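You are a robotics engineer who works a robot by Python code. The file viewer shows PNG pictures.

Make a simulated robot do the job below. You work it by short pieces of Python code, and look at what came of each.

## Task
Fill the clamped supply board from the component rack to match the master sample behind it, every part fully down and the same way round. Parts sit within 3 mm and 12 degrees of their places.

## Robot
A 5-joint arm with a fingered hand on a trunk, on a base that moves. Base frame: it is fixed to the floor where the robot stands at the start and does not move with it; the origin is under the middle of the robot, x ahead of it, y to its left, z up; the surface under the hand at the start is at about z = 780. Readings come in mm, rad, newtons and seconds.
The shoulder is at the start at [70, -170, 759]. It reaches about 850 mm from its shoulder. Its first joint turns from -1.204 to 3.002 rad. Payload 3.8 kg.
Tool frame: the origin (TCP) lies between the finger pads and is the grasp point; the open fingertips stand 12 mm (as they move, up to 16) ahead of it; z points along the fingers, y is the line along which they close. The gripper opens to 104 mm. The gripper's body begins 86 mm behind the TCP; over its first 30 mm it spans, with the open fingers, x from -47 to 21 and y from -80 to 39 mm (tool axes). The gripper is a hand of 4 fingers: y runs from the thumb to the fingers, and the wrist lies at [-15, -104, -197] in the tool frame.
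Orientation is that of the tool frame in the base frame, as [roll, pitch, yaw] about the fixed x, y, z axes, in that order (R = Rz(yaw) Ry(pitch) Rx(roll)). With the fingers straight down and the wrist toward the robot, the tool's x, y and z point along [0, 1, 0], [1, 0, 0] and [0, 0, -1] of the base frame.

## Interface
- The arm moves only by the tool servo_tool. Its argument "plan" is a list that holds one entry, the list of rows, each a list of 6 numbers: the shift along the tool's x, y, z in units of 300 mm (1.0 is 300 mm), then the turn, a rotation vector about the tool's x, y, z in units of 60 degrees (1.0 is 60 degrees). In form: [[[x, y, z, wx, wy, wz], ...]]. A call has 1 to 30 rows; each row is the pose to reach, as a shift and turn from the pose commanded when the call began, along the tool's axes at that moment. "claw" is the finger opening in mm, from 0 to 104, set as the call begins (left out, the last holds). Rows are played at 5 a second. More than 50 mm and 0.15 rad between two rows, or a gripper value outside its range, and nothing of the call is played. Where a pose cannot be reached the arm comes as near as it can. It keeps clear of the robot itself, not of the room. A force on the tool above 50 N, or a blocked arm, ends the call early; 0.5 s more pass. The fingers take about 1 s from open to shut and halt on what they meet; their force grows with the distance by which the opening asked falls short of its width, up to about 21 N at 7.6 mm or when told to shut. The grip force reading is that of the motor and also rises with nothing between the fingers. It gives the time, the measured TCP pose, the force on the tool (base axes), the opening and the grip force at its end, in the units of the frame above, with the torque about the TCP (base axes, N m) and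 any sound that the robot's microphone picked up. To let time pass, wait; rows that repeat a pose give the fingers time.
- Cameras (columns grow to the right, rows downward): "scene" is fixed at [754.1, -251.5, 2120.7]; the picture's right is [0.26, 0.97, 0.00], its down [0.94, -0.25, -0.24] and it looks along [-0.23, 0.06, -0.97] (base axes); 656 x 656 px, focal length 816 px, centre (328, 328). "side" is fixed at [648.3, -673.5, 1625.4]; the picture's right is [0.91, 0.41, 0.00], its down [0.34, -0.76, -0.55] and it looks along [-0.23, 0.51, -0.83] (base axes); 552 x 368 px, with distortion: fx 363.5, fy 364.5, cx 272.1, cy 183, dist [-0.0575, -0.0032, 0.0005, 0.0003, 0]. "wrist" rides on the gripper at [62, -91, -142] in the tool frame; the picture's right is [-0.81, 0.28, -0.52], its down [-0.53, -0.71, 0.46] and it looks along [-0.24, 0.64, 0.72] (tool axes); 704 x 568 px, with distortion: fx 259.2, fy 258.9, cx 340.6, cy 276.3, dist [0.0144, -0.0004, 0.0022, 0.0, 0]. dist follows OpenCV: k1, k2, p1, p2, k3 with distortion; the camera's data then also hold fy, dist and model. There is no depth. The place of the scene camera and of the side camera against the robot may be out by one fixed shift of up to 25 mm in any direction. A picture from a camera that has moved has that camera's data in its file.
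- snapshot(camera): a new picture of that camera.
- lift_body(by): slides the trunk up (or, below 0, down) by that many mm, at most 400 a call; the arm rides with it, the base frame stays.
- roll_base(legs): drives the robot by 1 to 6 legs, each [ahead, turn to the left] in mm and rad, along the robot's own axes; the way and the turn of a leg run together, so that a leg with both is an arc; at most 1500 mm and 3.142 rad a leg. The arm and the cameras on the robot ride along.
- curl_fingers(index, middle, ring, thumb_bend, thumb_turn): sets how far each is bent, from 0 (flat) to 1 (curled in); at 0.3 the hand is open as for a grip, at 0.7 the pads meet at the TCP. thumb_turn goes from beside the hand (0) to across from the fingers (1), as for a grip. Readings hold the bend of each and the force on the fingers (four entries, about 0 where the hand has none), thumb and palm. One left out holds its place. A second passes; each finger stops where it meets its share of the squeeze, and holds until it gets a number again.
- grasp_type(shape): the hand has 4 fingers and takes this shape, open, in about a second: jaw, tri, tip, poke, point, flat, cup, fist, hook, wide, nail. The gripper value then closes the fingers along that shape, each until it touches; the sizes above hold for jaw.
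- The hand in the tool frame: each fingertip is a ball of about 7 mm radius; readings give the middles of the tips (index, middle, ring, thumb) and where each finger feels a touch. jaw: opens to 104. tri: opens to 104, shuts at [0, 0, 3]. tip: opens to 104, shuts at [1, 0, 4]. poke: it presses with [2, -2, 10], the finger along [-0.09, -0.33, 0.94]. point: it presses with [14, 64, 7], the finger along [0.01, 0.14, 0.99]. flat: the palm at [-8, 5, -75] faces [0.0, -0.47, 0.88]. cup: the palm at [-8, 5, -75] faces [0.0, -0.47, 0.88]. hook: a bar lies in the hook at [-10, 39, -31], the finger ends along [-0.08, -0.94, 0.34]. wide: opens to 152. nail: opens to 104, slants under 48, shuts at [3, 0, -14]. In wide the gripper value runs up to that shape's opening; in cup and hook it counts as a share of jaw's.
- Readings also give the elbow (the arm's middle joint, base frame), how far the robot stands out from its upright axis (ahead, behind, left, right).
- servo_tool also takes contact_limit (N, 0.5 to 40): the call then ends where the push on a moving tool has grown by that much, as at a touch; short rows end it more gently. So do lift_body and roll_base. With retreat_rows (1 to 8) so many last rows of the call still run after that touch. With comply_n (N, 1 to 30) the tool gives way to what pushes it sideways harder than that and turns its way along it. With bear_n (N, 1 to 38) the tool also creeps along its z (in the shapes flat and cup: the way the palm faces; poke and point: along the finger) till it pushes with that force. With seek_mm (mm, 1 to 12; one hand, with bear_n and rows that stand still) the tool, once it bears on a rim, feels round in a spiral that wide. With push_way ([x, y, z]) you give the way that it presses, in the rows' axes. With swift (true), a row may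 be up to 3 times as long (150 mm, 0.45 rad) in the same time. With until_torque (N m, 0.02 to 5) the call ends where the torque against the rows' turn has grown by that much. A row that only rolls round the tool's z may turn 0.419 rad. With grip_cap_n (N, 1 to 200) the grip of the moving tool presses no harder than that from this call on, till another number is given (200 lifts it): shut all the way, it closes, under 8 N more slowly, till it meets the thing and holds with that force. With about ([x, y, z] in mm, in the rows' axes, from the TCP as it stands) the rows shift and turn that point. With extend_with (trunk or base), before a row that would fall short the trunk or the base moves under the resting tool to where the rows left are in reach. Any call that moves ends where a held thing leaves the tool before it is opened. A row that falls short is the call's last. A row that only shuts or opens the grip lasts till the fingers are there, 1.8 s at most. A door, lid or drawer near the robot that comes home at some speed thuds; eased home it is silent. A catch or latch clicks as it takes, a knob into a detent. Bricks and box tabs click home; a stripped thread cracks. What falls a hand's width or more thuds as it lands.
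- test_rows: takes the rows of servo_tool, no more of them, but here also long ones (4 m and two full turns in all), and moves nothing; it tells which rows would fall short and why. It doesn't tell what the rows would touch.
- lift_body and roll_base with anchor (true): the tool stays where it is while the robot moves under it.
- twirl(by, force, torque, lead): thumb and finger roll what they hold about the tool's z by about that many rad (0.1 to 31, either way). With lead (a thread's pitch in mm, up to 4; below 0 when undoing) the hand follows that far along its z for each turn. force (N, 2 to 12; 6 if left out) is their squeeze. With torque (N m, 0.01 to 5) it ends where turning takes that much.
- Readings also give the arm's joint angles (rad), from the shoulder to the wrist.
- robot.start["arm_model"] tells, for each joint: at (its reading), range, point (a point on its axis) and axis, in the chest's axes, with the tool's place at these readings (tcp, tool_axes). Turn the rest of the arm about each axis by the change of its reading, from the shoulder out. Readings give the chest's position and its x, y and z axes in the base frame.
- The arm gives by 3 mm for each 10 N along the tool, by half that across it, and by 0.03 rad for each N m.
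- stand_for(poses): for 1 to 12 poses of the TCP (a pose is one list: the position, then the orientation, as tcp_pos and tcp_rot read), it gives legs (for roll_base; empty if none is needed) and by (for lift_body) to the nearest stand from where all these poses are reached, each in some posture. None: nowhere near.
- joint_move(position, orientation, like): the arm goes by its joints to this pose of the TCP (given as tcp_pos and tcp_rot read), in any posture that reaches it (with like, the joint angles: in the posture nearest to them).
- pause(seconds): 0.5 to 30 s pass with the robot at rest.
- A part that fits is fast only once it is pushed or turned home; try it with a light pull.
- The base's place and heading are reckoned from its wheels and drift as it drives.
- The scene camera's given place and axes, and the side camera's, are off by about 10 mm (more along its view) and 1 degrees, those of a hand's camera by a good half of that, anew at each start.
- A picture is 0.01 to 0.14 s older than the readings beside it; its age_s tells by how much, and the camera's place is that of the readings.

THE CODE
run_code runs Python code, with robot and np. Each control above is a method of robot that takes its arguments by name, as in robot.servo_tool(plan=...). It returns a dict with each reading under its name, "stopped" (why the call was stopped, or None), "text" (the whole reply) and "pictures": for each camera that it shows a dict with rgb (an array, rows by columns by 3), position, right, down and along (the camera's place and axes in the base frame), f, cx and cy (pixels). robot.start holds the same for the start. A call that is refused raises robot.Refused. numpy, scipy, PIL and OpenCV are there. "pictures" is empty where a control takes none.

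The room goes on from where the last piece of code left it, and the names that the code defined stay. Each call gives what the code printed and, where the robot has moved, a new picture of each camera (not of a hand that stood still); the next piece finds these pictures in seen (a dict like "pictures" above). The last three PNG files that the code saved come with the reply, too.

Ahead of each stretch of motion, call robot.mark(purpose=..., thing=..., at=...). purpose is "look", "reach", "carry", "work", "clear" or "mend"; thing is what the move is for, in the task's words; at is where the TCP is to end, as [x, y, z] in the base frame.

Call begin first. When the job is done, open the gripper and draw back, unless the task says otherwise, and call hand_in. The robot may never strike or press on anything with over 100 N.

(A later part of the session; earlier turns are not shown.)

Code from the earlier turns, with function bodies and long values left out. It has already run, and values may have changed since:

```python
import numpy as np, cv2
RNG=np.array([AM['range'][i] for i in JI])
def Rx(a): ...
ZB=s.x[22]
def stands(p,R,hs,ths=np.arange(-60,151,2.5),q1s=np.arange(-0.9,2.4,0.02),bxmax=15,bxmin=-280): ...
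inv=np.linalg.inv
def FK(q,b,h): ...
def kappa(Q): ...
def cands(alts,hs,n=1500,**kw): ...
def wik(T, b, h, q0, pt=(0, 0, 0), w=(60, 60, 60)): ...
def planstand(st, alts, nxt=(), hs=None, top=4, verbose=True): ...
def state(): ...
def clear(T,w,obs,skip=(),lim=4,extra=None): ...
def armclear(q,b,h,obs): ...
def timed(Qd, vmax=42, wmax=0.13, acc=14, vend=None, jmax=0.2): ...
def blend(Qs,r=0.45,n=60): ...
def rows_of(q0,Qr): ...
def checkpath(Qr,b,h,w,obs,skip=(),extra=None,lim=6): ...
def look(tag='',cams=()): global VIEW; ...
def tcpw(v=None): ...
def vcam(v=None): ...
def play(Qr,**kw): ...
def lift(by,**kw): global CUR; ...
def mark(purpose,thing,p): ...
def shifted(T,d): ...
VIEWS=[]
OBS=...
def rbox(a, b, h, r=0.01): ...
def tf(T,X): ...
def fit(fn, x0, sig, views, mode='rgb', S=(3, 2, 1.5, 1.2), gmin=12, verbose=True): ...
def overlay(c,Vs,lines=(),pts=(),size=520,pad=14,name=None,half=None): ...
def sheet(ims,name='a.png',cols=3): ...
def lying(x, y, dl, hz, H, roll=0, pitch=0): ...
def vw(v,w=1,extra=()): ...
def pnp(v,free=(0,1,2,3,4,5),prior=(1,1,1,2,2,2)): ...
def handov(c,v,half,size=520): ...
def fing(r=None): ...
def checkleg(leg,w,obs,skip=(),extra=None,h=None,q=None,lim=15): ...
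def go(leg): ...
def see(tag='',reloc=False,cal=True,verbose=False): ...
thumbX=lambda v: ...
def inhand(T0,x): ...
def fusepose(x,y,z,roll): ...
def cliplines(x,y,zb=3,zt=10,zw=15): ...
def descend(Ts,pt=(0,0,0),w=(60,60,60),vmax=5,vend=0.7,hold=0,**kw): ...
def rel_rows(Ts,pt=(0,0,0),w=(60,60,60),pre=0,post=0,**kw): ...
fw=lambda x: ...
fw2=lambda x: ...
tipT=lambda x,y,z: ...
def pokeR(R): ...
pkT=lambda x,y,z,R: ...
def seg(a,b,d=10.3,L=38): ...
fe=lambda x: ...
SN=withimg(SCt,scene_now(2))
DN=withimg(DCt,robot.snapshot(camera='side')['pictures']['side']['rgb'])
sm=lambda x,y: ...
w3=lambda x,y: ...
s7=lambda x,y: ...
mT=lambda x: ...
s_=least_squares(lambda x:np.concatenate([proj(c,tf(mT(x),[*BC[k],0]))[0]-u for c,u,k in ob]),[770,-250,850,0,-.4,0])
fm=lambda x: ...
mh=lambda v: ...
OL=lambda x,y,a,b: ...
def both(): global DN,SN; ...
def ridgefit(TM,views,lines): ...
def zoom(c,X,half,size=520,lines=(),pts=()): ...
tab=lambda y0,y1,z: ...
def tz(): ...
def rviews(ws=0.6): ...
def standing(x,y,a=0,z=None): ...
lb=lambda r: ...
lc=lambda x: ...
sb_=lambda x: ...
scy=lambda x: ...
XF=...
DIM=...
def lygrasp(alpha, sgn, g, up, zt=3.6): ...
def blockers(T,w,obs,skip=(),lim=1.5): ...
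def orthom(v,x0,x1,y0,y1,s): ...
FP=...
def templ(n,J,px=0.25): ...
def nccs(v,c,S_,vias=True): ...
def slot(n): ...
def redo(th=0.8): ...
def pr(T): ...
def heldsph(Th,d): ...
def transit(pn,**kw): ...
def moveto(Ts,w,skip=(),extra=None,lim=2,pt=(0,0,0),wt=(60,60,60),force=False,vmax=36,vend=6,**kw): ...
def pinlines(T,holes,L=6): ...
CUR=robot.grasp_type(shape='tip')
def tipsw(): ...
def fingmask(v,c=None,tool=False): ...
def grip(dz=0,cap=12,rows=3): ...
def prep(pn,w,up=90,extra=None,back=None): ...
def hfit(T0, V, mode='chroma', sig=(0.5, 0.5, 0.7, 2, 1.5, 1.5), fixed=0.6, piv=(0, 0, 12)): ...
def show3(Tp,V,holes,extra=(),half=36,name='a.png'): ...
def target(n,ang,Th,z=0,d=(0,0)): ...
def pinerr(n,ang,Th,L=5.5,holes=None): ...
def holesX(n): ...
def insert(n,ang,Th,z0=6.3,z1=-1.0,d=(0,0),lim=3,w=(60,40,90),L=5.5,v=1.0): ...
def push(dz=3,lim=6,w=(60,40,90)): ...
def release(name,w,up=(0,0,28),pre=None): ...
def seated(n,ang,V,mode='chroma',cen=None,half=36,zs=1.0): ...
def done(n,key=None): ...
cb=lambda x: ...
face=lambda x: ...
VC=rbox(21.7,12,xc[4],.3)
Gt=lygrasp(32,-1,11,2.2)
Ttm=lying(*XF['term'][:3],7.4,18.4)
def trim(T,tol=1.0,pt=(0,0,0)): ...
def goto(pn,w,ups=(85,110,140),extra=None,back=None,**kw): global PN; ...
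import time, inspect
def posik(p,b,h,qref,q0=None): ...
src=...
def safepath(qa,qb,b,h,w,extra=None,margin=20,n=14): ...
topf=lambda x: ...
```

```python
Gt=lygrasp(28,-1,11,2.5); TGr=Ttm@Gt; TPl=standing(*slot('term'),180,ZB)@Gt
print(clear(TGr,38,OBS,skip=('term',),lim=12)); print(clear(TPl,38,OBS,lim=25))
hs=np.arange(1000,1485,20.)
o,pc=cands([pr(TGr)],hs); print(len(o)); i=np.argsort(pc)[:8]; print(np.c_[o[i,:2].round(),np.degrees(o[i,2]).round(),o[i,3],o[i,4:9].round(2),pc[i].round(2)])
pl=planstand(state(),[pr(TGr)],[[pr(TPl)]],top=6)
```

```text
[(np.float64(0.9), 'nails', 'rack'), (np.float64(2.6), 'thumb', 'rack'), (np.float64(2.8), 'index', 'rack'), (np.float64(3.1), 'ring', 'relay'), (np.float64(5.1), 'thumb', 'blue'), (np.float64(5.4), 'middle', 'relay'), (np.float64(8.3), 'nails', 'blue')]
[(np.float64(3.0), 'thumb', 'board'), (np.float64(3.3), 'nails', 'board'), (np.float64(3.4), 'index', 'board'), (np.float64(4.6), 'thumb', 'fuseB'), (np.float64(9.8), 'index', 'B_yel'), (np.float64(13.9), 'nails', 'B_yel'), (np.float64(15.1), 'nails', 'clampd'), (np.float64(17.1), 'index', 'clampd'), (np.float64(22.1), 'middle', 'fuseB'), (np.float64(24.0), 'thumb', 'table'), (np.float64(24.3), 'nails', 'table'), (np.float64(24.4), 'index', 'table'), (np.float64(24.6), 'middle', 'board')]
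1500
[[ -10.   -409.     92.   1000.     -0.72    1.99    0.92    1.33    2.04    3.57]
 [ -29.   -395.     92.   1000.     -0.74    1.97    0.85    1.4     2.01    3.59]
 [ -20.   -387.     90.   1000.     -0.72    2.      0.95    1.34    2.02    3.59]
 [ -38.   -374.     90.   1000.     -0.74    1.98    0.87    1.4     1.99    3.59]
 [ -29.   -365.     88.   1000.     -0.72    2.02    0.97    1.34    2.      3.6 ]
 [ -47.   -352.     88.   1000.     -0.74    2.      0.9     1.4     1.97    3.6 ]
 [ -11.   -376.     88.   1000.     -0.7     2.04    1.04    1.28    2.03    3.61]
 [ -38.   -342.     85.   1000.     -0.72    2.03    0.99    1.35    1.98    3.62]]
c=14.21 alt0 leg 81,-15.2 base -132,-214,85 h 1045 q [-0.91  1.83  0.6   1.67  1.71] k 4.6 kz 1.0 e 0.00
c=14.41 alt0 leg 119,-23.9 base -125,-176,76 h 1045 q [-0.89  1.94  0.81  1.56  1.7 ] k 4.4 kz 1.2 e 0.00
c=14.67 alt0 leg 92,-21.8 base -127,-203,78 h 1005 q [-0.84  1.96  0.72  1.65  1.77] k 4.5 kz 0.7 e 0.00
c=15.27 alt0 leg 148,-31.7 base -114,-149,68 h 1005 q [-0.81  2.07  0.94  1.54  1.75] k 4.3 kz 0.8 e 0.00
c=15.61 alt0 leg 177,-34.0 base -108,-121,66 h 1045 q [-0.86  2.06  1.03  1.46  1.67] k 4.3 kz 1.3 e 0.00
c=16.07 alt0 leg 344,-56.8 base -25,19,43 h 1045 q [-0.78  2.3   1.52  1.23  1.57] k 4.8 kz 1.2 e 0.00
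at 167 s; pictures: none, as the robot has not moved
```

```python
for h_ in (1050,1100,1150,1200,1250,1300,1350):
    o,pc=cands([pr(TGr)],np.array([h_*1.]))
    if len(o):
        i=np.argsort(pc)[:2]; k=kappa(o[i,4:9]); print(np.c_[o[i,:2].round(),np.degrees(o[i,2]).round(),o[i,3],o[i,4:9].round(2),pc[i].round(2),(k[0]*1e3).round(1),k[2].round(2)].tolist())
print(RNG)
o,pc=cands([pr(TPl)],hs); i=np.argsort(pc)[:60:10]; print(np.c_[o[i,:2].round(),np.degrees(o[i,2]).round(),o[i,3],o[i,4:9].round(2),pc[i].round(2)])
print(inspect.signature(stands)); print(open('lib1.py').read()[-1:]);
```

```text
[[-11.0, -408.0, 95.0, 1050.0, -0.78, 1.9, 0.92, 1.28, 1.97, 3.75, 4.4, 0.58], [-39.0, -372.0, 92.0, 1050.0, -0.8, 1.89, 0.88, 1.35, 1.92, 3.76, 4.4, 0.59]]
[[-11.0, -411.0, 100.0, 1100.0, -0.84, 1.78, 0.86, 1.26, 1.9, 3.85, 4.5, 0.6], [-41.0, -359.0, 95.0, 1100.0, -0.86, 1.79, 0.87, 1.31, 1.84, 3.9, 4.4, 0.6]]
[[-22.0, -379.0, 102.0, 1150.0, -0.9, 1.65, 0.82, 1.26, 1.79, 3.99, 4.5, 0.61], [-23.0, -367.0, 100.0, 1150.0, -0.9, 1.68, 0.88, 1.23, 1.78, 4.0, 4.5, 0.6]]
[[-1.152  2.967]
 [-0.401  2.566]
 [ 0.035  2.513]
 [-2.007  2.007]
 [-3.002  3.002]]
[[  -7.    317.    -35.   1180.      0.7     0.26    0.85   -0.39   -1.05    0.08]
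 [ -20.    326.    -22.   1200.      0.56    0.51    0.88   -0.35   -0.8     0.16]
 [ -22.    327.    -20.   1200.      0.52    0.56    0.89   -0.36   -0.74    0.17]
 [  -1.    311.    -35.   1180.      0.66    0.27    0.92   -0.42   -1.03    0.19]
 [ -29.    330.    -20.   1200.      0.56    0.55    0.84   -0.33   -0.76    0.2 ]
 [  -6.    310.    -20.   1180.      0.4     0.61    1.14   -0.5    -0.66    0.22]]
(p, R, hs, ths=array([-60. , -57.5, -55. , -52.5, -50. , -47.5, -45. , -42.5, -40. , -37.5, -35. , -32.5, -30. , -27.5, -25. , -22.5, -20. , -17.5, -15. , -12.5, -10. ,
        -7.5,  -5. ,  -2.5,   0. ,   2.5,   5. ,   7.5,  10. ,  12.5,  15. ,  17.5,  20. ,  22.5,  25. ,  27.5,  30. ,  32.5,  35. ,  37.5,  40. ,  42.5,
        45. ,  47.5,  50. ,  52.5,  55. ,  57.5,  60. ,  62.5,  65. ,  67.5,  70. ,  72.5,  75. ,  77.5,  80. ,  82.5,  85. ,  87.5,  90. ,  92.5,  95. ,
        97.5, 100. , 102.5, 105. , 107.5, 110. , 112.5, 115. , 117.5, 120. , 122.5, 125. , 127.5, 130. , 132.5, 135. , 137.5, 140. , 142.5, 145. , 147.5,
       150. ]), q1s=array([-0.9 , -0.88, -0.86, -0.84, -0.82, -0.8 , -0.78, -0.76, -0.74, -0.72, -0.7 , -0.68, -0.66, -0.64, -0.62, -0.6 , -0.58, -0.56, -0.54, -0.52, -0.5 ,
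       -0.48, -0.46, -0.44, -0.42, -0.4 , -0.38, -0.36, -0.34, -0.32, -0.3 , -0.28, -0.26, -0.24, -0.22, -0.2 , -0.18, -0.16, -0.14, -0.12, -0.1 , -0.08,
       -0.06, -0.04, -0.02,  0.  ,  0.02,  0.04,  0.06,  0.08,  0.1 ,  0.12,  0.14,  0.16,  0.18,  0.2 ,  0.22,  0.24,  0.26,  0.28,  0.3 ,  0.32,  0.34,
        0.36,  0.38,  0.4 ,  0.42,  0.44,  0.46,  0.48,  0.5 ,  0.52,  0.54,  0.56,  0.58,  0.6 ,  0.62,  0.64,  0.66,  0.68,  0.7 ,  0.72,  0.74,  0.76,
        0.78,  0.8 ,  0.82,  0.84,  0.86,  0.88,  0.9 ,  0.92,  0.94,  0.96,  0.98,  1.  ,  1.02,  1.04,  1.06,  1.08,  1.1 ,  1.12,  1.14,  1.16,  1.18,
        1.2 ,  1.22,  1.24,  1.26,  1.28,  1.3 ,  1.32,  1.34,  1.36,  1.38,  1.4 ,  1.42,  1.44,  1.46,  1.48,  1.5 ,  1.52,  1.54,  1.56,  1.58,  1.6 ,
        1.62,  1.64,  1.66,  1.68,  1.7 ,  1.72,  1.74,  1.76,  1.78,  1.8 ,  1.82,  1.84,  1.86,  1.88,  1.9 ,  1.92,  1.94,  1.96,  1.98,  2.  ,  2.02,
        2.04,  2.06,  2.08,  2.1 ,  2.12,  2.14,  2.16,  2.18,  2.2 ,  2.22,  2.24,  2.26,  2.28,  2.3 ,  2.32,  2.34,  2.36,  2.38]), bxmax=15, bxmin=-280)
at 167 s; pictures: none, as the robot has not moved
```

```python
for h_ in (1200,1250,1300,1350,1400):
    o,pc=cands([pr(TGr)],np.array([h_*1.]),q1s=np.arange(-1.1,0,.01))
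    if len(o):
        i=np.argsort(pc)[:1].tolist()+np.argsort(o[:,0])[:1].tolist(); k=kappa(o[i,4:9]); print(np.c_[o[i,:2].round(),np.degrees(o[i,2]).round(),o[i,3],o[i,4:9].round(2),pc[i].round(2),(k[0]*1e3).round(1),k[2].round(2)].tolist())
for h_ in (1150,1200,1250,1300,1350):
    o,pc=cands([pr(TPl)],np.array([h_*1.]),ths=np.arange(70,121,2.5)); i=np.argsort(pc)[:2]; k=kappa(o[i,4:9]); print('place',np.c_[o[i,:2].round(),np.degrees(o[i,2]).round(),o[i,3],o[i,4:9].round(2),pc[i].round(2),(k[0]*1e3).round(1),k[2].round(2)].tolist())
```

```text
[[-20.0, -347.0, 105.0, 1200.0, -0.95, 1.53, 0.83, 1.23, 1.68, 4.02, 4.5, 0.59], [-107.0, -137.0, 95.0, 1200.0, -1.1, 1.44, 0.65, 1.51, 1.41, 4.65, 4.5, 0.6]]
[[-11.0, -305.0, 108.0, 1250.0, -1.0, 1.39, 0.86, 1.18, 1.57, 4.15, 4.5, 0.55], [-70.0, -165.0, 108.0, 1250.0, -1.1, 1.21, 0.6, 1.47, 1.36, 4.82, 4.4, 0.52]]
[[-9.0, -216.0, 110.0, 1300.0, -1.08, 1.19, 0.85, 1.19, 1.39, 4.27, 4.4, 0.5], [-26.0, -171.0, 115.0, 1300.0, -1.1, 1.04, 0.65, 1.36, 1.31, 4.68, 4.2, 0.45]]
place [[-269.0, -753.0, 105.0, 1150.0, 0.18, 1.07, 0.76, -1.86, 0.69, 3.71, 4.1, 0.43], [-256.0, -774.0, 108.0, 1150.0, 0.2, 1.07, 0.71, -1.86, 0.69, 3.78, 4.1, 0.43]]
place [[-250.0, -723.0, 102.0, 1200.0, 0.1, 0.98, 0.85, -1.87, 0.78, 3.14, 3.7, 0.4], [-270.0, -696.0, 100.0, 1200.0, 0.08, 0.99, 0.87, -1.84, 0.77, 3.19, 3.7, 0.4]]
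place [[-231.0, -680.0, 100.0, 1250.0, 0.0, 0.9, 0.94, -1.86, 0.88, 2.7, 3.3, 0.38], [-232.0, -700.0, 102.0, 1250.0, 0.04, 0.9, 0.84, -1.82, 0.87, 2.73, 3.5, 0.37]]
place [[-202.0, -671.0, 102.0, 1300.0, -0.04, 0.82, 0.87, -1.8, 0.98, 2.13, 3.1, 0.35], [-212.0, -644.0, 100.0, 1300.0, -0.08, 0.82, 0.93, -1.8, 0.97, 2.15, 3.0, 0.36]]
place [[-194.0, -592.0, 100.0, 1350.0, -0.18, 0.74, 0.91, -1.71, 1.08, 1.66, 2.7, 0.33], [-202.0, -407.0, 88.0, 1350.0, -0.52, 0.76, 1.25, -1.66, 1.18, 1.67, 2.3, 0.39]]
at 167 s; pictures: none, as the robot has not moved
```

```python
s_=open('lib2.py').read(); i=s_.index('def planstand'); src=s_[i:].replace("q1s=np.arange(-0.9,2.4,0.012)","q1s=np.arange(-1.0,2.4,0.012)")
exec(src); open('lib7.py','a').write('\n'+src)
pl=planstand(state(),[pr(TGr)],[[pr(TPl)]],top=8)
for pn in pl[:4]:
    print('--'); planstand(pn['st'],[pr(TPl)],top=2)
```

```text
Traceback (most recent call last):
  File "code111", line 1, in <module>
    s_=open('lib2.py').read(); i=s_.index('def planstand'); src=s_[i:].replace("q1s=np.arange(-0.9,2.4,0.012)","q1s=np.arange(-1.0,2.4,0.012)")
                                 ~~~~~~~~^^^^^^^^^^^^^^^^^
ValueError: substring not found
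at 167 s; pictures: none, as the robot has not moved
```

```python
s_=open('lib1.py').read(); i=s_.index('def planstand'); j=s_.find('\ndef ',i+5); src=s_[i:j if j>0 else None].replace("q1s=np.arange(-0.9,2.4,0.012)","q1s=np.arange(-1.0,2.4,0.012)")
exec(src); open('lib7.py','a').write('\n'+src)
pl=planstand(state(),[pr(TGr)],[[pr(TPl)]],top=8)
for pn in pl[:4]:
    print('--'); planstand(pn['st'],[pr(TPl)],top=2)
```

```text
c=13.83 alt0 leg 105,-13.7 base -134,-190,86 h 1085 q [-0.97  1.74  0.6   1.65  1.63] k 4.6 kz 1.3 e 0.00
c=14.12 alt0 leg 141,-23.4 base -125,-154,77 h 1085 q [-0.95  1.88  0.82  1.52  1.62] k 4.4 kz 1.6 e 0.00
c=14.20 alt0 leg 82,-15.6 base -132,-213,85 h 1045 q [-0.91  1.84  0.61  1.66  1.71] k 4.6 kz 1.0 e 0.00
c=14.45 alt0 leg 129,-25.7 base -122,-167,74 h 1045 q [-0.88  1.96  0.85  1.54  1.7 ] k 4.4 kz 1.2 e 0.00
c=14.58 alt0 leg 194,-27.3 base -117,-103,73 h 1125 q [-1.01  1.87  0.92  1.44  1.53] k 4.4 kz 2.0 e 0.00
c=14.69 alt0 leg 82,-19.6 base -129,-213,81 h 1005 q [-0.85  1.94  0.66  1.68  1.78] k 4.6 kz 0.7 e 0.00
c=15.09 alt0 leg 135,-29.5 base -118,-161,71 h 1005 q [-0.82  2.05  0.9   1.56  1.75] k 4.3 kz 0.8 e 0.00
c=15.54 alt0 leg 197,-33.9 base -105,-101,66 h 1085 q [-0.93  2.01  1.05  1.41  1.6 ] k 4.3 kz 1.7 e 0.00
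--
c=5.04 alt0 leg -30,6.2 base -135,-220,93 h 1365 q [-0.99  0.61  1.3  -1.39  1.54] k 1.9 kz 1.5 e 0.00
c=5.24 alt0 leg -44,-5.5 base -139,-234,81 h 1325 q [-0.97  0.78  1.57 -1.6   1.44] k 2.2 kz 2.0 e 0.00
--
c=5.22 alt0 leg -72,4.4 base -138,-225,81 h 1325 q [-0.99  0.78  1.56 -1.58  1.45] k 2.2 kz 1.9 e 0.00
c=5.47 alt0 leg -91,14.5 base -134,-245,91 h 1365 q [-0.95  0.63  1.35 -1.46  1.5 ] k 1.9 kz 1.6 e 0.00
--
c=5.25 alt0 leg -0,9.2 base -132,-213,94 h 1365 q [-1.01  0.59  1.29 -1.37  1.56] k 1.8 kz 1.5 e 0.00
c=5.54 alt0 leg 0,19.3 base -132,-213,104 h 1405 q [-0.9   0.44  0.94 -1.16  1.59] k 1.6 kz 1.3 e 0.00
--
c=5.53 alt0 leg -86,6.5 base -141,-251,81 h 1325 q [-0.94  0.78  1.58 -1.63  1.41] k 2.3 kz 2.0 e 0.00
c=5.69 alt0 leg -41,-3.6 base -135,-207,71 h 1285 q [-1.01  0.93  1.76 -1.69  1.4 ] k 2.6 kz 2.3 e 0.00
at 167 s; pictures: none, as the robot has not moved
```

```python
src='''
def goto2(pn,w,up=100,extra=None,back=None,dry=False,hov=28,**kw):
    # trunk sinks: the arm takes its hover posture at once, the trunk makes the approach
    global PN
    p2=dict(pn); s2=pn['st'].copy(); q,e,a=wik(shifted(pn['T'],[0,0,hov]),s2[:3],s2[3],s2[4:],w=(30,30,30)); s2[4:]=q; s2[3]+=up-hov; p2['st']=s2; p2['T']=FK(q,s2[:3],s2[3])
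    ok=prep(p2,w,up=0,extra=extra,back=back); print('arm',armclear(q,pn['st'][:3],pn['st'][3],OBS),armclear(pn['st'][4:],pn['st'][:3],pn['st'][3],OBS))
    if dry: return p2
    assert ok; PN=pn; transit(p2,**kw)
def besth(T,pt=(0,0,0),lo=-160,hi=60,href=None,wh=.004):
    st=state(); hs=np.arange(lo,hi+1,4.); hs=hs[st[3]+hs<1484]; rs=[wik(T,st[:3],st[3]+d,PN['st'][4:],pt=pt) for d in hs]; er=np.array([np.linalg.norm(r[2])+np.linalg.norm(r[1]) for r in rs])
    k=int(np.argmin(er+np.abs(st[3]+hs-(PN['st'][3] if href is None else href))*wh)); print('trunk',hs[k],'residual',rs[k][2].round(1),'q',rs[k][0].round(2)); return hs[k]
'''
exec(src); open('lib7.py','a').write(src)
p2=goto2(pl[1],38,dry=True,back=[0,0,20]); st=state()
for q in p2['Qr']: F=FK(q,st[:3],st[3]); print(F[:3,3].round(),q.round(2),F[:3,2].round(2))
```

```text
rows 26 dh -248 arm path ({}, (126, 'rack')) min sv 0.12 drive ({}, (211, 'wall'), -125) end [491.  62. 940.] []
arm (125, 'sink') (104, 'sink')
[ 395. -207.  853.] [-0.49  0.66  1.32 -1.83  1.34] [ 0.08 -0.86 -0.51]
[ 401. -197.  868.] [-0.52  0.7   1.39 -1.85  1.34] [ 0.12 -0.84 -0.52]
[ 414. -170.  876.] [-0.54  0.74  1.45 -1.8   1.34] [ 0.19 -0.8  -0.57]
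[ 428. -135.  886.] [-0.57  0.81  1.52 -1.73  1.33] [ 0.27 -0.73 -0.63]
[ 441. -101.  897.] [-0.6   0.87  1.57 -1.65  1.33] [ 0.34 -0.65 -0.68]
[452. -66. 908.] [-0.62  0.94  1.61 -1.55  1.34] [ 0.41 -0.56 -0.72]
[461. -30. 919.] [-0.65  1.01  1.64 -1.44  1.35] [ 0.46 -0.47 -0.75]
[469.   6. 931.] [-0.68  1.08  1.65 -1.32  1.36] [ 0.5  -0.37 -0.78]
[476.  43. 943.] [-0.7   1.16  1.64 -1.19  1.38] [ 0.52 -0.27 -0.81]
[482.  79. 955.] [-0.73  1.24  1.61 -1.03  1.41] [ 0.53 -0.17 -0.83]
[485. 116. 969.] [-0.75  1.33  1.57 -0.86  1.44] [ 0.52 -0.08 -0.85]
[487. 150. 983.] [-0.77  1.41  1.51 -0.68  1.47] [ 0.49 -0.   -0.87]
[486. 180. 997.] [-0.79  1.48  1.44 -0.48  1.5 ] [ 0.44  0.06 -0.9 ]
[ 483.  203. 1011.] [-0.8   1.54  1.36 -0.28  1.52] [ 0.37  0.11 -0.92]
[ 478.  220. 1025.] [-0.81  1.59  1.28 -0.09  1.55] [ 0.3   0.13 -0.94]
[ 470.  230. 1039.] [-0.82  1.64  1.2   0.11  1.57] [ 0.22  0.14 -0.97]
[ 460.  235. 1054.] [-0.83  1.68  1.13  0.3   1.6 ] [ 0.14  0.13 -0.98]
[ 448.  234. 1070.] [-0.84  1.71  1.06  0.5   1.61] [ 0.05  0.1  -0.99]
[ 434.  229. 1087.] [-0.85  1.74  0.99  0.7   1.63] [-0.03  0.06 -1.  ]
[ 419.  218. 1105.] [-0.86  1.77  0.93  0.89  1.64] [-0.11  0.   -0.99]
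[ 403.  205. 1124.] [-0.87  1.8   0.88  1.07  1.65] [-0.18 -0.07 -0.98]
[ 386.  190. 1143.] [-0.88  1.83  0.84  1.25  1.66] [-0.24 -0.15 -0.96]
[ 371.  173. 1161.] [-0.9   1.86  0.8   1.41  1.66] [-0.29 -0.24 -0.93]
[ 359.  160. 1175.] [-0.91  1.88  0.79  1.52  1.66] [-0.32 -0.31 -0.9 ]
[ 353.  151. 1184.] [-0.92  1.89  0.78  1.59  1.66] [-0.33 -0.35 -0.87]
[ 350.  148. 1188.] [-0.92  1.89  0.77  1.62  1.66] [-0.34 -0.37 -0.87]
at 167 s; pictures: none, as the robot has not moved
```

```python
mark('reach','terminal block',TGr[:3,3])
goto2(pl[1],38,back=[0,0,20],claw=38)
VT=rbox(29.4,14,18.2,.4)
overlay(vcam(),[tf(Ttm,VT)],lines=pinlines(Ttm,FP['term'][0],5),half=60,name='a.png');
```

```text
rows 26 dh -248 arm path ({}, (126, 'rack')) min sv 0.12 drive ({}, (211, 'wall'), -125) end [491.  62. 940.] []
arm (125, 'sink') (104, 'sink')
t=170.7 stop=None tcp [ 465.2  233.5 1045.6] F [-0.1, 0.5, -0.5] w 35.6 g 0.1 h 1405.1 q [-0.82  1.66  1.16  0.22  1.58] [('out of reach, approached as far as the arm can', "row 17 (row 17: the arm can't take that pose from this posture; short by 8.0 mm and 0.07 rad)")]
t=172.9 stop=None tcp [ 627.9   95.9 1046.3] F [-0.4, 0.8, 0.0] w 35.6 g 0.0 h 1405.8 q [-0.82  1.66  1.16  0.21  1.58] []
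base [-125.8 -159.5] 77.39
t=176.3 stop=None tcp [633.6  96.6 804.7] F [15.5, -0.4, 9.7] w 35.2 g 0.1 h 1157.6 q [-0.84  1.68  1.14  0.24  1.6 ] []
relocate score 1.2/2 shift [-2.75  6.5 ] deg -1.25
view 61 2 holes; tcp [636.55  89.7  804.47]
stand [-123. -160.] 76.8 planned [-125. -154.] 76.7
at 176 s; pictures: scene, wrist, side, a.png
```

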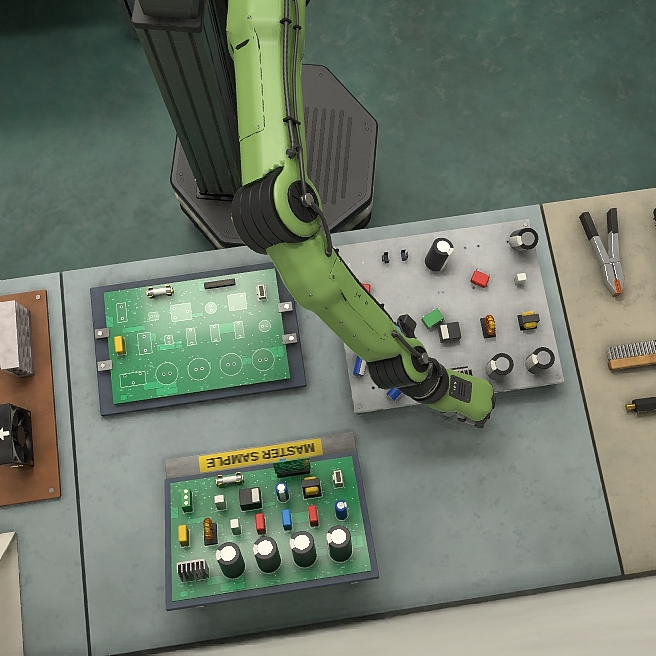

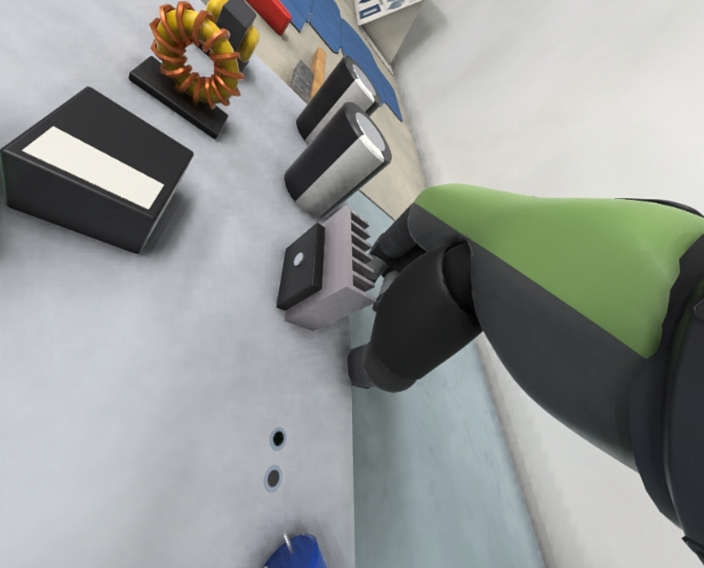

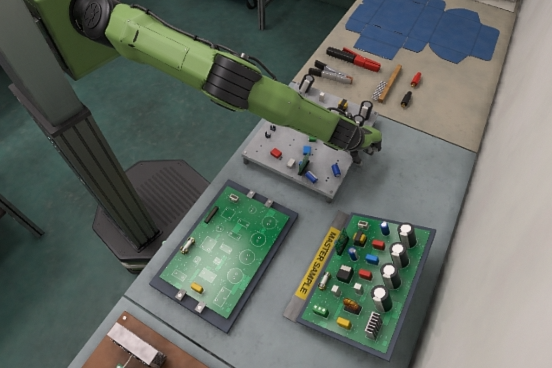

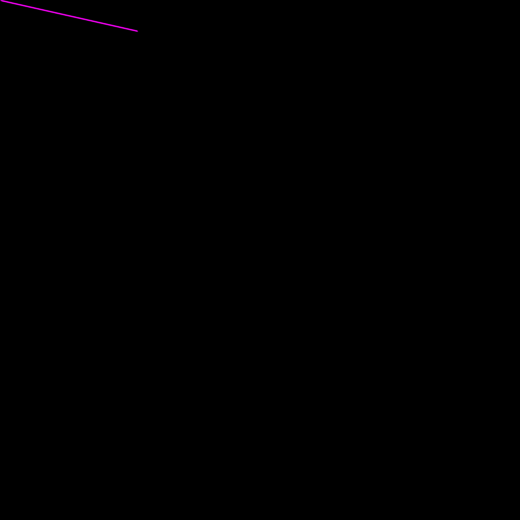

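```python
fing(); print({k:CUR[k] for k in CUR if k not in('pictures','text')}); print(clear(tcpw(),36,OBS,lim=15)); print(OBS['rack'],OBS['sink'])
both(); 
a=cv2.resize(SN['rgb'][320:440,400:520],None,fx=6,fy=6,interpolation=cv2.INTER_CUBIC); b=cv2.resize(DN['rgb'][100:200,300:400],(720,720),interpolation=cv2.INTER_CUBIC); sheet([a,b],'a.png')
```

```text
ff [0.0, 0.1, 0.0, 0.0, 19.2, 0.1] tips [0.0, 25.3, 4.3] [-5.9, -24.2, 1.9] touch [None, None, None, [2.5, -37.8, -26.7]] meanF None
{'stopped': None, 'time_s': 176.3, 'tcp_pos': [653.3, -20.2, 804.7], 'tcp_rot': [3.031, 0.192, 2.683], 'contact_force': [15.5, -0.4, 9.7], 'ft_torque': [-0.32, 0.58, 0.57], 'gripper_width': 35.2, 'grip_force': 0.1, 'shape': 'tip', 'bend': [0.55, 0.93, 0.95, 0.56, 1.0], 'finger forces': [0.0, 0.1, 0.0, 0.0, 19.2, 0.1], 'fingertips': [[0.0, 25.3, 4.3], [-9.9, -4.2, -46.9], [-24.8, -8.0, -56.0], [-5.9, -24.2, 1.9]], 'touch': [None, None, None, [2.5, -37.8, -26.7]], 'joint angles': [-0.836, 1.677, 0.0, 1.136, 0.0, 0.244, 1.597], 'elbow': [379.4, -229.4, 1161.2], 'trunk travel left (down, up)': [-610.0, 330.0], 'robot x, y, heading': [-133.7, -148.8, 1.184], 'stands out': [463.0, 272.0, 309.0, 719.0], 'chest position': [-135.9, -148.3, 1157.6], 'chest axes': [[0.3777, 0.9259, 0.0], [-0.9259, 0.3777, 0.0013], [0.0012, -0.0005, 1.0]]}
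[(np.float64(-9.4), 'thumb', 'rack'), (np.float64(3.1), 'thumb', 'sink'), (np.float64(7.7), 'nails', 'rack'), (np.float64(9.0), 'nails', 'table'), (np.float64(11.1), 'thumb', 'table'), (np.float64(11.4), 'index', 'rack')]
('b', array([[  1. ,  -0. ,   0. , 479.5],
       [  0. ,   1. ,   0. ,  83.5],
       [  0. ,   0. ,   1. , 780. ],
       [  0. ,   0. ,   0. ,   1. ]]), array([280.   , 340.   ,  46.782])) ('b', array([[  1.   ,  -0.   ,   0.   , 584.   ],
       [  0.   ,   1.   ,   0.   ,  83.   ],
       [  0.   ,   0.   ,   1.   , 826.782],
       [  0.   ,   0.   ,   0.   ,   1.   ]]), array([20., 41., 38.]))
at 176 s; pictures: a.png
```

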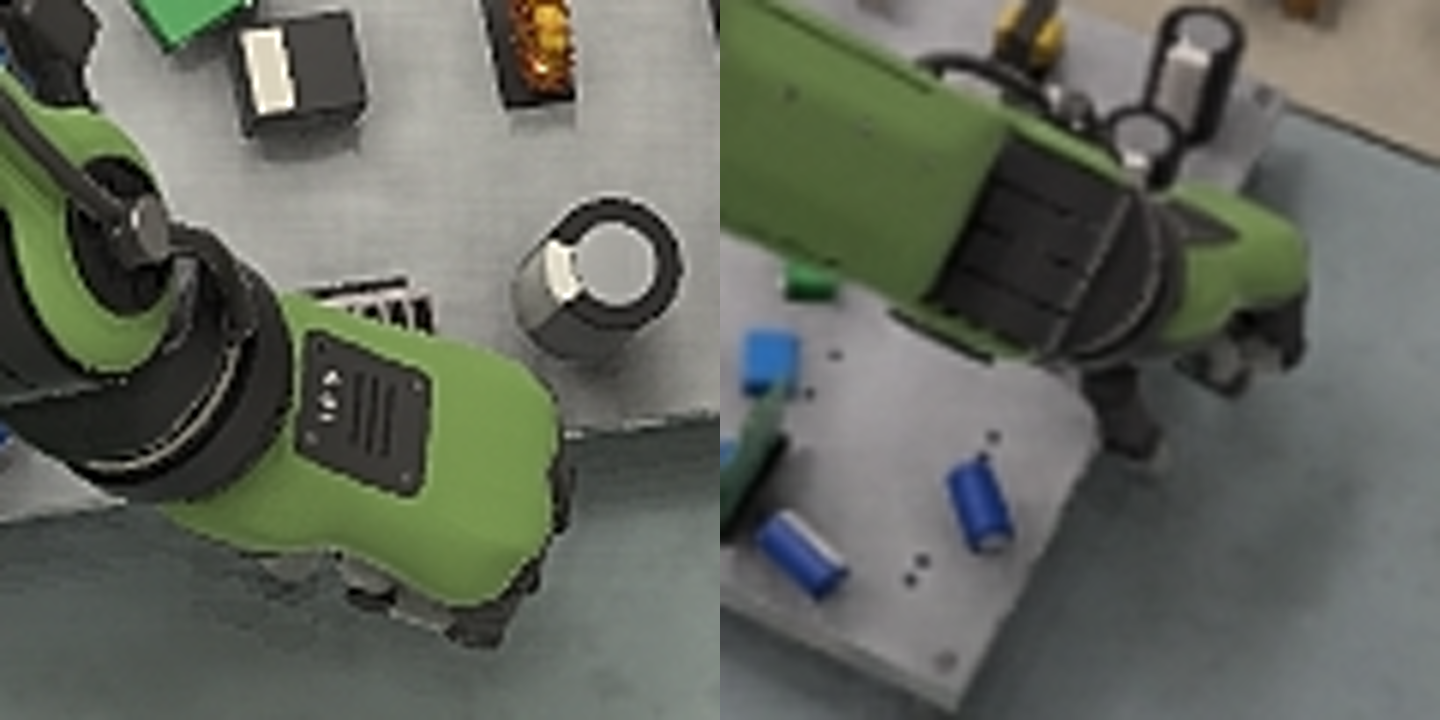

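```python
st=state(); F0=FK(st[4:]*0+np.array([-0.82,1.66,1.16,0.21,1.58]),st[:3],st[3]); print(F0[:3,3].round(1),FK(st[4:],st[:3],st[3])[:3,3].round(1))
for dz in(0,10,20,30,40,50,60,70,80): print(dz,[(float(a),b,c) for a,b,c in clear(shifted(tcpw(),[0,0,dz]),36,OBS,lim=12)],'|',[(float(a),b,c) for a,b,c in clear(shifted(F0,[0,0,dz]),36,OBS,lim=12)])
VS=rbox(20,40,30,.3); overlay(vcam(),[tf(standing(584,83),VS)],half=130,name='a.png',size=700);
```

```text
[634.   90.4 801.7] [636.5  88.9 804.6]
0 [(-9.4, 'thumb', 'rack'), (3.1, 'thumb', 'sink'), (7.7, 'nails', 'rack'), (9.0, 'nails', 'table'), (11.1, 'thumb', 'table'), (11.4, 'index', 'rack')] | [(-12.9, 'thumb', 'rack'), (-1.2, 'thumb', 'sink'), (5.1, 'nails', 'rack'), (5.9, 'nails', 'table'), (7.9, 'thumb', 'table'), (8.4, 'index', 'rack')]
10 [(-5.8, 'thumb', 'rack'), (6.2, 'thumb', 'sink'), (7.7, 'nails', 'rack')] | [(-8.8, 'thumb', 'rack'), (1.7, 'thumb', 'sink'), (5.1, 'nails', 'rack'), (10.8, 'index', 'rack')]
20 [(-1.4, 'thumb', 'rack'), (7.7, 'nails', 'rack'), (9.7, 'thumb', 'sink')] | [(-5.7, 'thumb', 'rack'), (5.1, 'nails', 'rack'), (5.4, 'thumb', 'sink')]
30 [(3.0, 'thumb', 'rack'), (7.7, 'nails', 'rack')] | [(-1.0, 'thumb', 'rack'), (5.1, 'nails', 'rack'), (9.3, 'thumb', 'sink')]
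40 [(8.4, 'nails', 'rack'), (8.5, 'thumb', 'rack')] | [(4.4, 'thumb', 'rack'), (5.1, 'nails', 'rack')]
50 [] | [(11.0, 'nails', 'rack')]
60 [] | []
70 [] | []
80 [] | []
at 176 s; pictures: a.png
```

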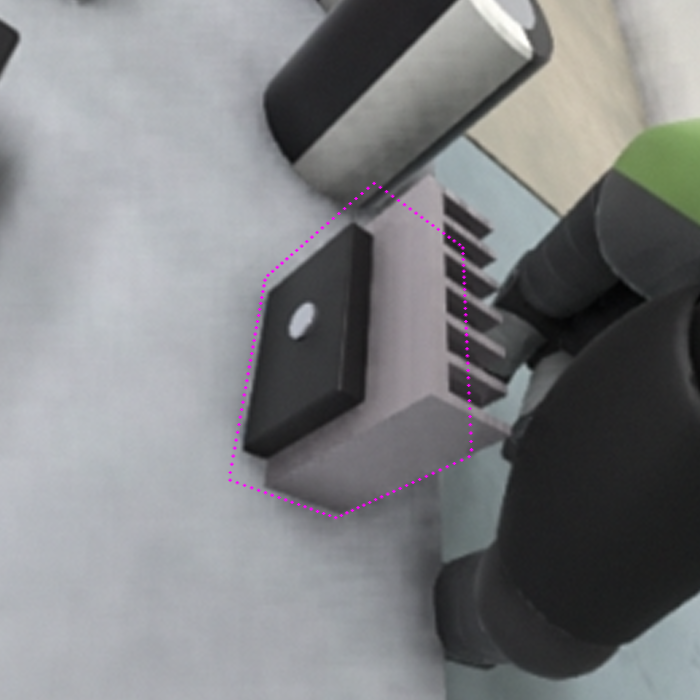

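```python
src='''
def transit(pn,**kw):
    if pn['dh']>0: lift(pn['dh']); assert not CUR['stopped']
    Qr=pn['Qr']; qe=Qr[-1]
    while len(Qr):
        play(Qr[:30],**kw); assert np.abs(state()[4:]-Qr[:30][-1]).max()<0.09 and not CUR['stopped'] and 'out of reach' not in CUR['text'],'arm fell short'
        Qr=Qr[30:]; kw={}
    if abs(pn['leg'][0])>3 or abs(pn['leg'][1])>0.01: go(pn['leg']); rl=True; assert not CUR['stopped']
    else: rl=False
    if pn['dh']<0:
        st=state(); F=FK(st[4:],st[:3],st[3]+pn['dh']); assert not clear(F,40,OBS,lim=12),'no room below'
        lift(pn['dh'])
    see('arrive',reloc=rl); print('stand',state()[:2].round(),np.degrees(state()[2]).round(1),'planned',pn['st'][:2].round(),np.degrees(pn['st'][2]).round(1))
'''
exec(src); open('lib7.py','a').write(src)
mark('mend','terminal block',tcpw()[:3,3]+[0,0,100])
lift(100); fing(); see('freed',reloc=True); print(state())
st=state(); qh=p2['st'][4:]; Qr=timed(blend(safepath(st[4:],qh,st[:3],st[3],38)),vmax=46,wmax=.14)
for q,sv in zip(Qr,kappa(Qr)[2]): print(FK(q,st[:3],st[3])[:3,3].round(),q.round(2),sv.round(2))
print(checkpath(Qr,st[:3],st[3],38,OBS,lim=25))
r=robot.test_rows(plan=[np.round(rows_of(st[4:],Qr),6).tolist()]); print(r['text'][:600])
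```

```text
t=178.1 stop=None tcp [631.1  88.8 897.8] F [1.1, -0.1, 0.7] w 36.3 g 0.1 h 1257.7 q [-0.82  1.66  1.16  0.21  1.58] []
  ff [0.0, 0.0, 0.0, 0.0, 0.0, 0.0] tips [0.0, 25.3, 4.3] [0.1, -27.8, 3.3] touch None meanF None
relocate score 2.1/3 shift [0.25 0.  ] deg 0.25
view 62 3 holes; tcp [631.58  89.31 897.71]
[-122.702 -158.304    1.339 1257.7     -0.824    1.656    1.162    0.213    1.585]
[630.  90. 900.] [-0.83  1.66  1.15  0.25  1.59] 0.41
[625.  91. 906.] [-0.83  1.67  1.12  0.34  1.6 ] 0.44
[615.  92. 915.] [-0.84  1.7   1.06  0.49  1.61] 0.47
[599.  91. 930.] [-0.85  1.72  1.    0.68  1.62] 0.5
[581.  87. 947.] [-0.87  1.75  0.94  0.88  1.63] 0.53
[561.  82. 967.] [-0.88  1.79  0.89  1.06  1.64] 0.56
[541.  76. 988.] [-0.89  1.82  0.84  1.24  1.65] 0.59
[ 520.   69. 1009.] [-0.9   1.85  0.81  1.4   1.66] 0.6
[ 505.   63. 1026.] [-0.91  1.87  0.79  1.52  1.66] 0.6
[ 495.   59. 1037.] [-0.92  1.89  0.78  1.59  1.66] 0.6
[ 492.   58. 1040.] [-0.92  1.89  0.77  1.62  1.66] 0.6
({}, (171, 'card'))
every row is in reach
fingertips at the last pose, as now bent (base frame): [[495.0, -5.0, 1037.0], [536.0, -24.0, 1076.0], [554.0, -22.0, 1076.0], [511.0, -55.0, 1037.0]]
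at 178 s; pictures: scene, wrist, side
```

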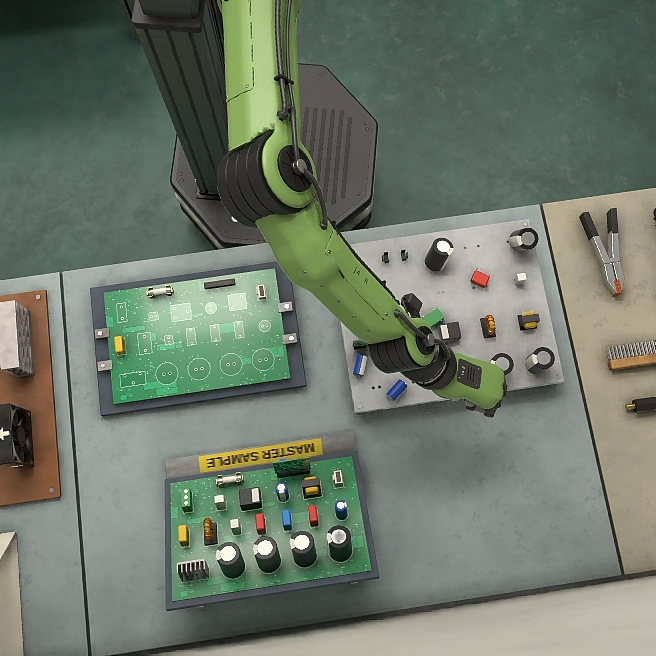

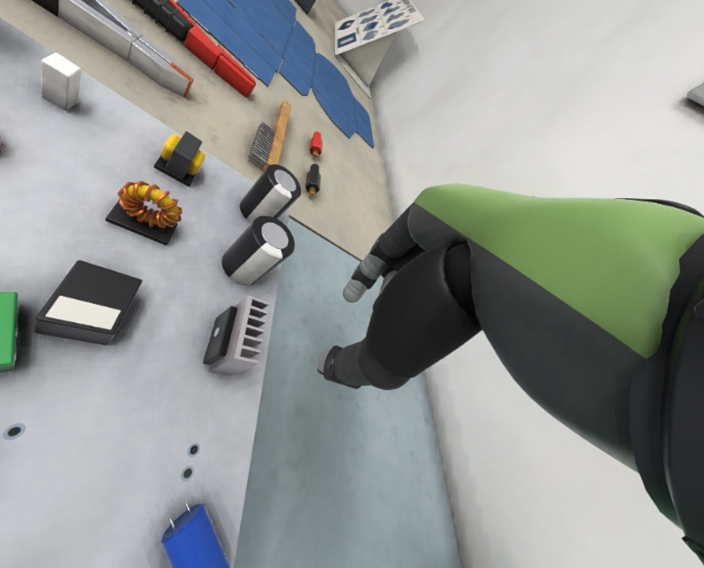

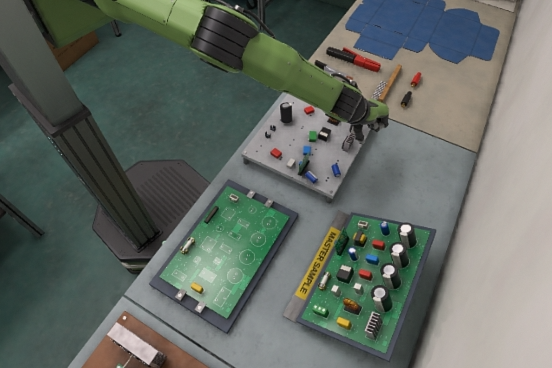

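```python
src='''
def rowsok(Qr,q0=None):
    t=robot.test_rows(plan=[np.round(rows_of(state()[4:] if q0 is None else q0,Qr),6).tolist()])['text']
    if not t.startswith('every row is in reach'): print(t[:400]); return False
    return True
def swing(Qr,**kw):
    # long arm move; split where the robot's own test finds a row short
    while len(Qr):
        n=min(30,len(Qr))
        while not rowsok(Qr[:n]):
            n=n-4; assert n>2,'rows out of reach'
        play(Qr[:n],**kw); assert np.abs(state()[4:]-Qr[n-1]).max()<0.09 and not CUR['stopped'] and 'out of reach' not in CUR['text'],'arm fell short'
        Qr=Qr[n:]; kw={}
def transit(pn,**kw):
    if pn['dh']>0: lift(pn['dh']); assert not CUR['stopped']
    swing(pn['Qr'],**kw)
    if abs(pn['leg'][0])>3 or abs(pn['leg'][1])>0.01: go(pn['leg']); rl=True; assert not CUR['stopped']
    else: rl=False
    if pn['dh']<0:
        st=state(); F=FK(st[4:],st[:3],st[3]+pn['dh']); assert not clear(F,40,OBS,lim=12),'no room below'
        lift(pn['dh'])
    see('arrive',reloc=rl); print('stand',state()[:2].round(),np.degrees(state()[2]).round(1),'planned',pn['st'][:2].round(),np.degrees(pn['st'][2]).round(1))
'''
exec(src); open('lib7.py','a').write(src)
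mark('reach','terminal block',TGr[:3,3])
swing(Qr); st=state(); F=FK(st[4:],st[:3],st[3]); print(F[:3,3].round())
dh=(TGr[2,3]+70)-F[2,3]; c_=clear(shifted(F,[0,0,dh]),38,OBS,lim=25); print(dh,c_); assert not c_
lift(dh); see('over term'); besth(TGr)
overlay(vcam(),[tf(Ttm,VT)],lines=pinlines(Ttm,FP['term'][0],5),half=40,name='a.png');
```

```text
t=180.8 stop=None tcp [ 491.    57.4 1039.3] F [0.3, -0.5, -1.0] w 36.1 g 0.0 h 1262.8 q [-0.93  1.89  0.78  1.6   1.66] []
[ 492.   58. 1040.]
-130.36254443333826 []
t=182.8 stop=None tcp [491.   58.8 910.5] F [0.9, -0.9, 0.1] w 36.1 g 0.1 h 1131.9 q [-0.92  1.89  0.78  1.6   1.66] []
view 63 8 holes; tcp [490.97  58.5  909.98]
trunk -52.0 residual [-0.   0.1  0. ] q [-0.94  1.89  0.82  1.53  1.64]
at 183 s; pictures: scene, wrist, side, a.png
```

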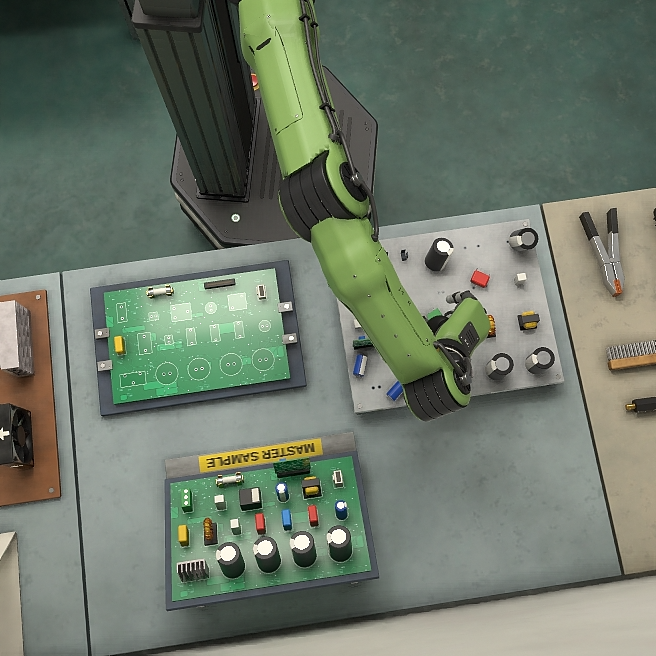

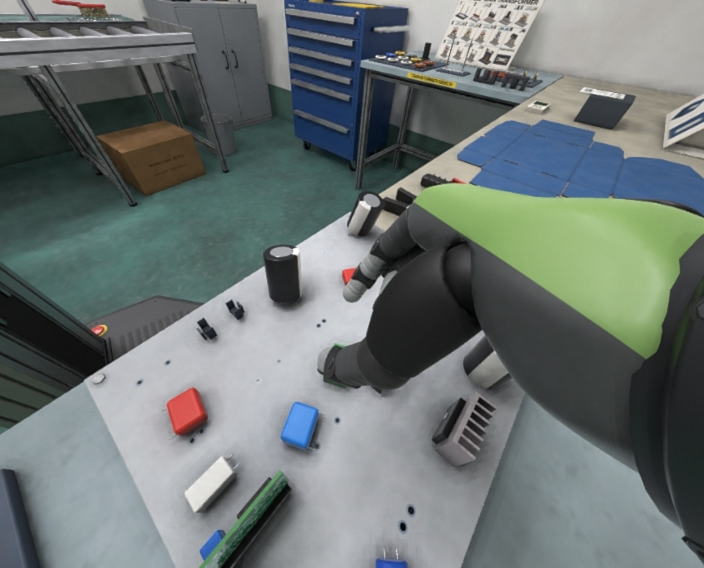

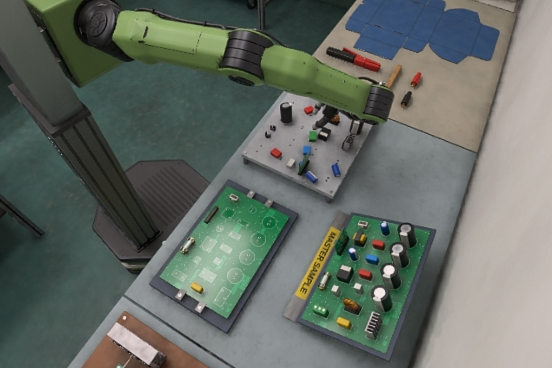

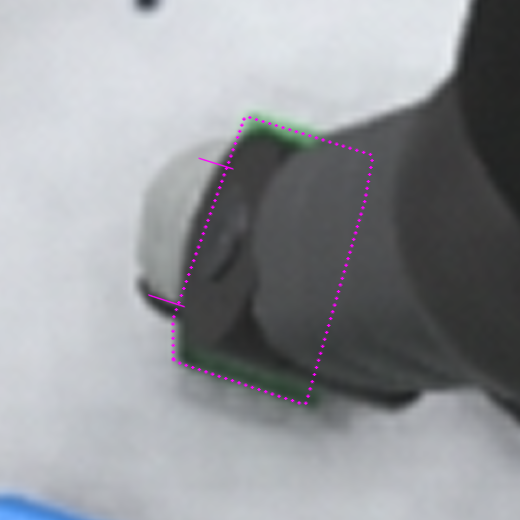

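```python
print(TGr[:3,3].round(1),clear(shifted(tcpw(),[0,0,-48]),38,OBS,lim=14))
lift(-48); see('term hover')
ft=lambda x:[tf(lying(x[0],x[1],x[2],x[3]/2,x[5]),rbox(x[4],x[3],x[5],.4))]
xt=fit(ft,[487.3,60.2,-155.4,14.3,29.5,18.4],[1,1,2,.5,.5,.5],[(vcam(),fingmask(VIEW),1)]+[vw(VIEWS[i]) for i in (0,3,4,43)],mode='chroma')
sheet([overlay(vcam(v),ft(xt),lines=pinlines(lying(*xt[:3],xt[3]/2,xt[5]),FP['term'][0],5),half=40,size=460) for v in(VIEW,VIEWS[3],VIEWS[43])])
```

```text
[490.5  61.7 839.8] [(np.float64(12.2), 'nails', 'blue'), (np.float64(13.0), 'index', 'term'), (np.float64(14.0), 'nails', 'term')]
t=184.0 stop=None tcp [490.7  58.6 861.9] F [0.0, 0.8, 0.2] w 36.1 g 0.1 h 1083.0 q [-0.92  1.89  0.78  1.61  1.66] []
view 64 10 holes; tcp [491.09  57.89 862.26]
fit [ 487.5    60.63 -155.47   15.22   29.07   18.32] +- [0.04 0.04 0.19 0.13 0.11 0.09] n 350 med 0.13
at 184 s; pictures: scene, wrist, side, a.png
```

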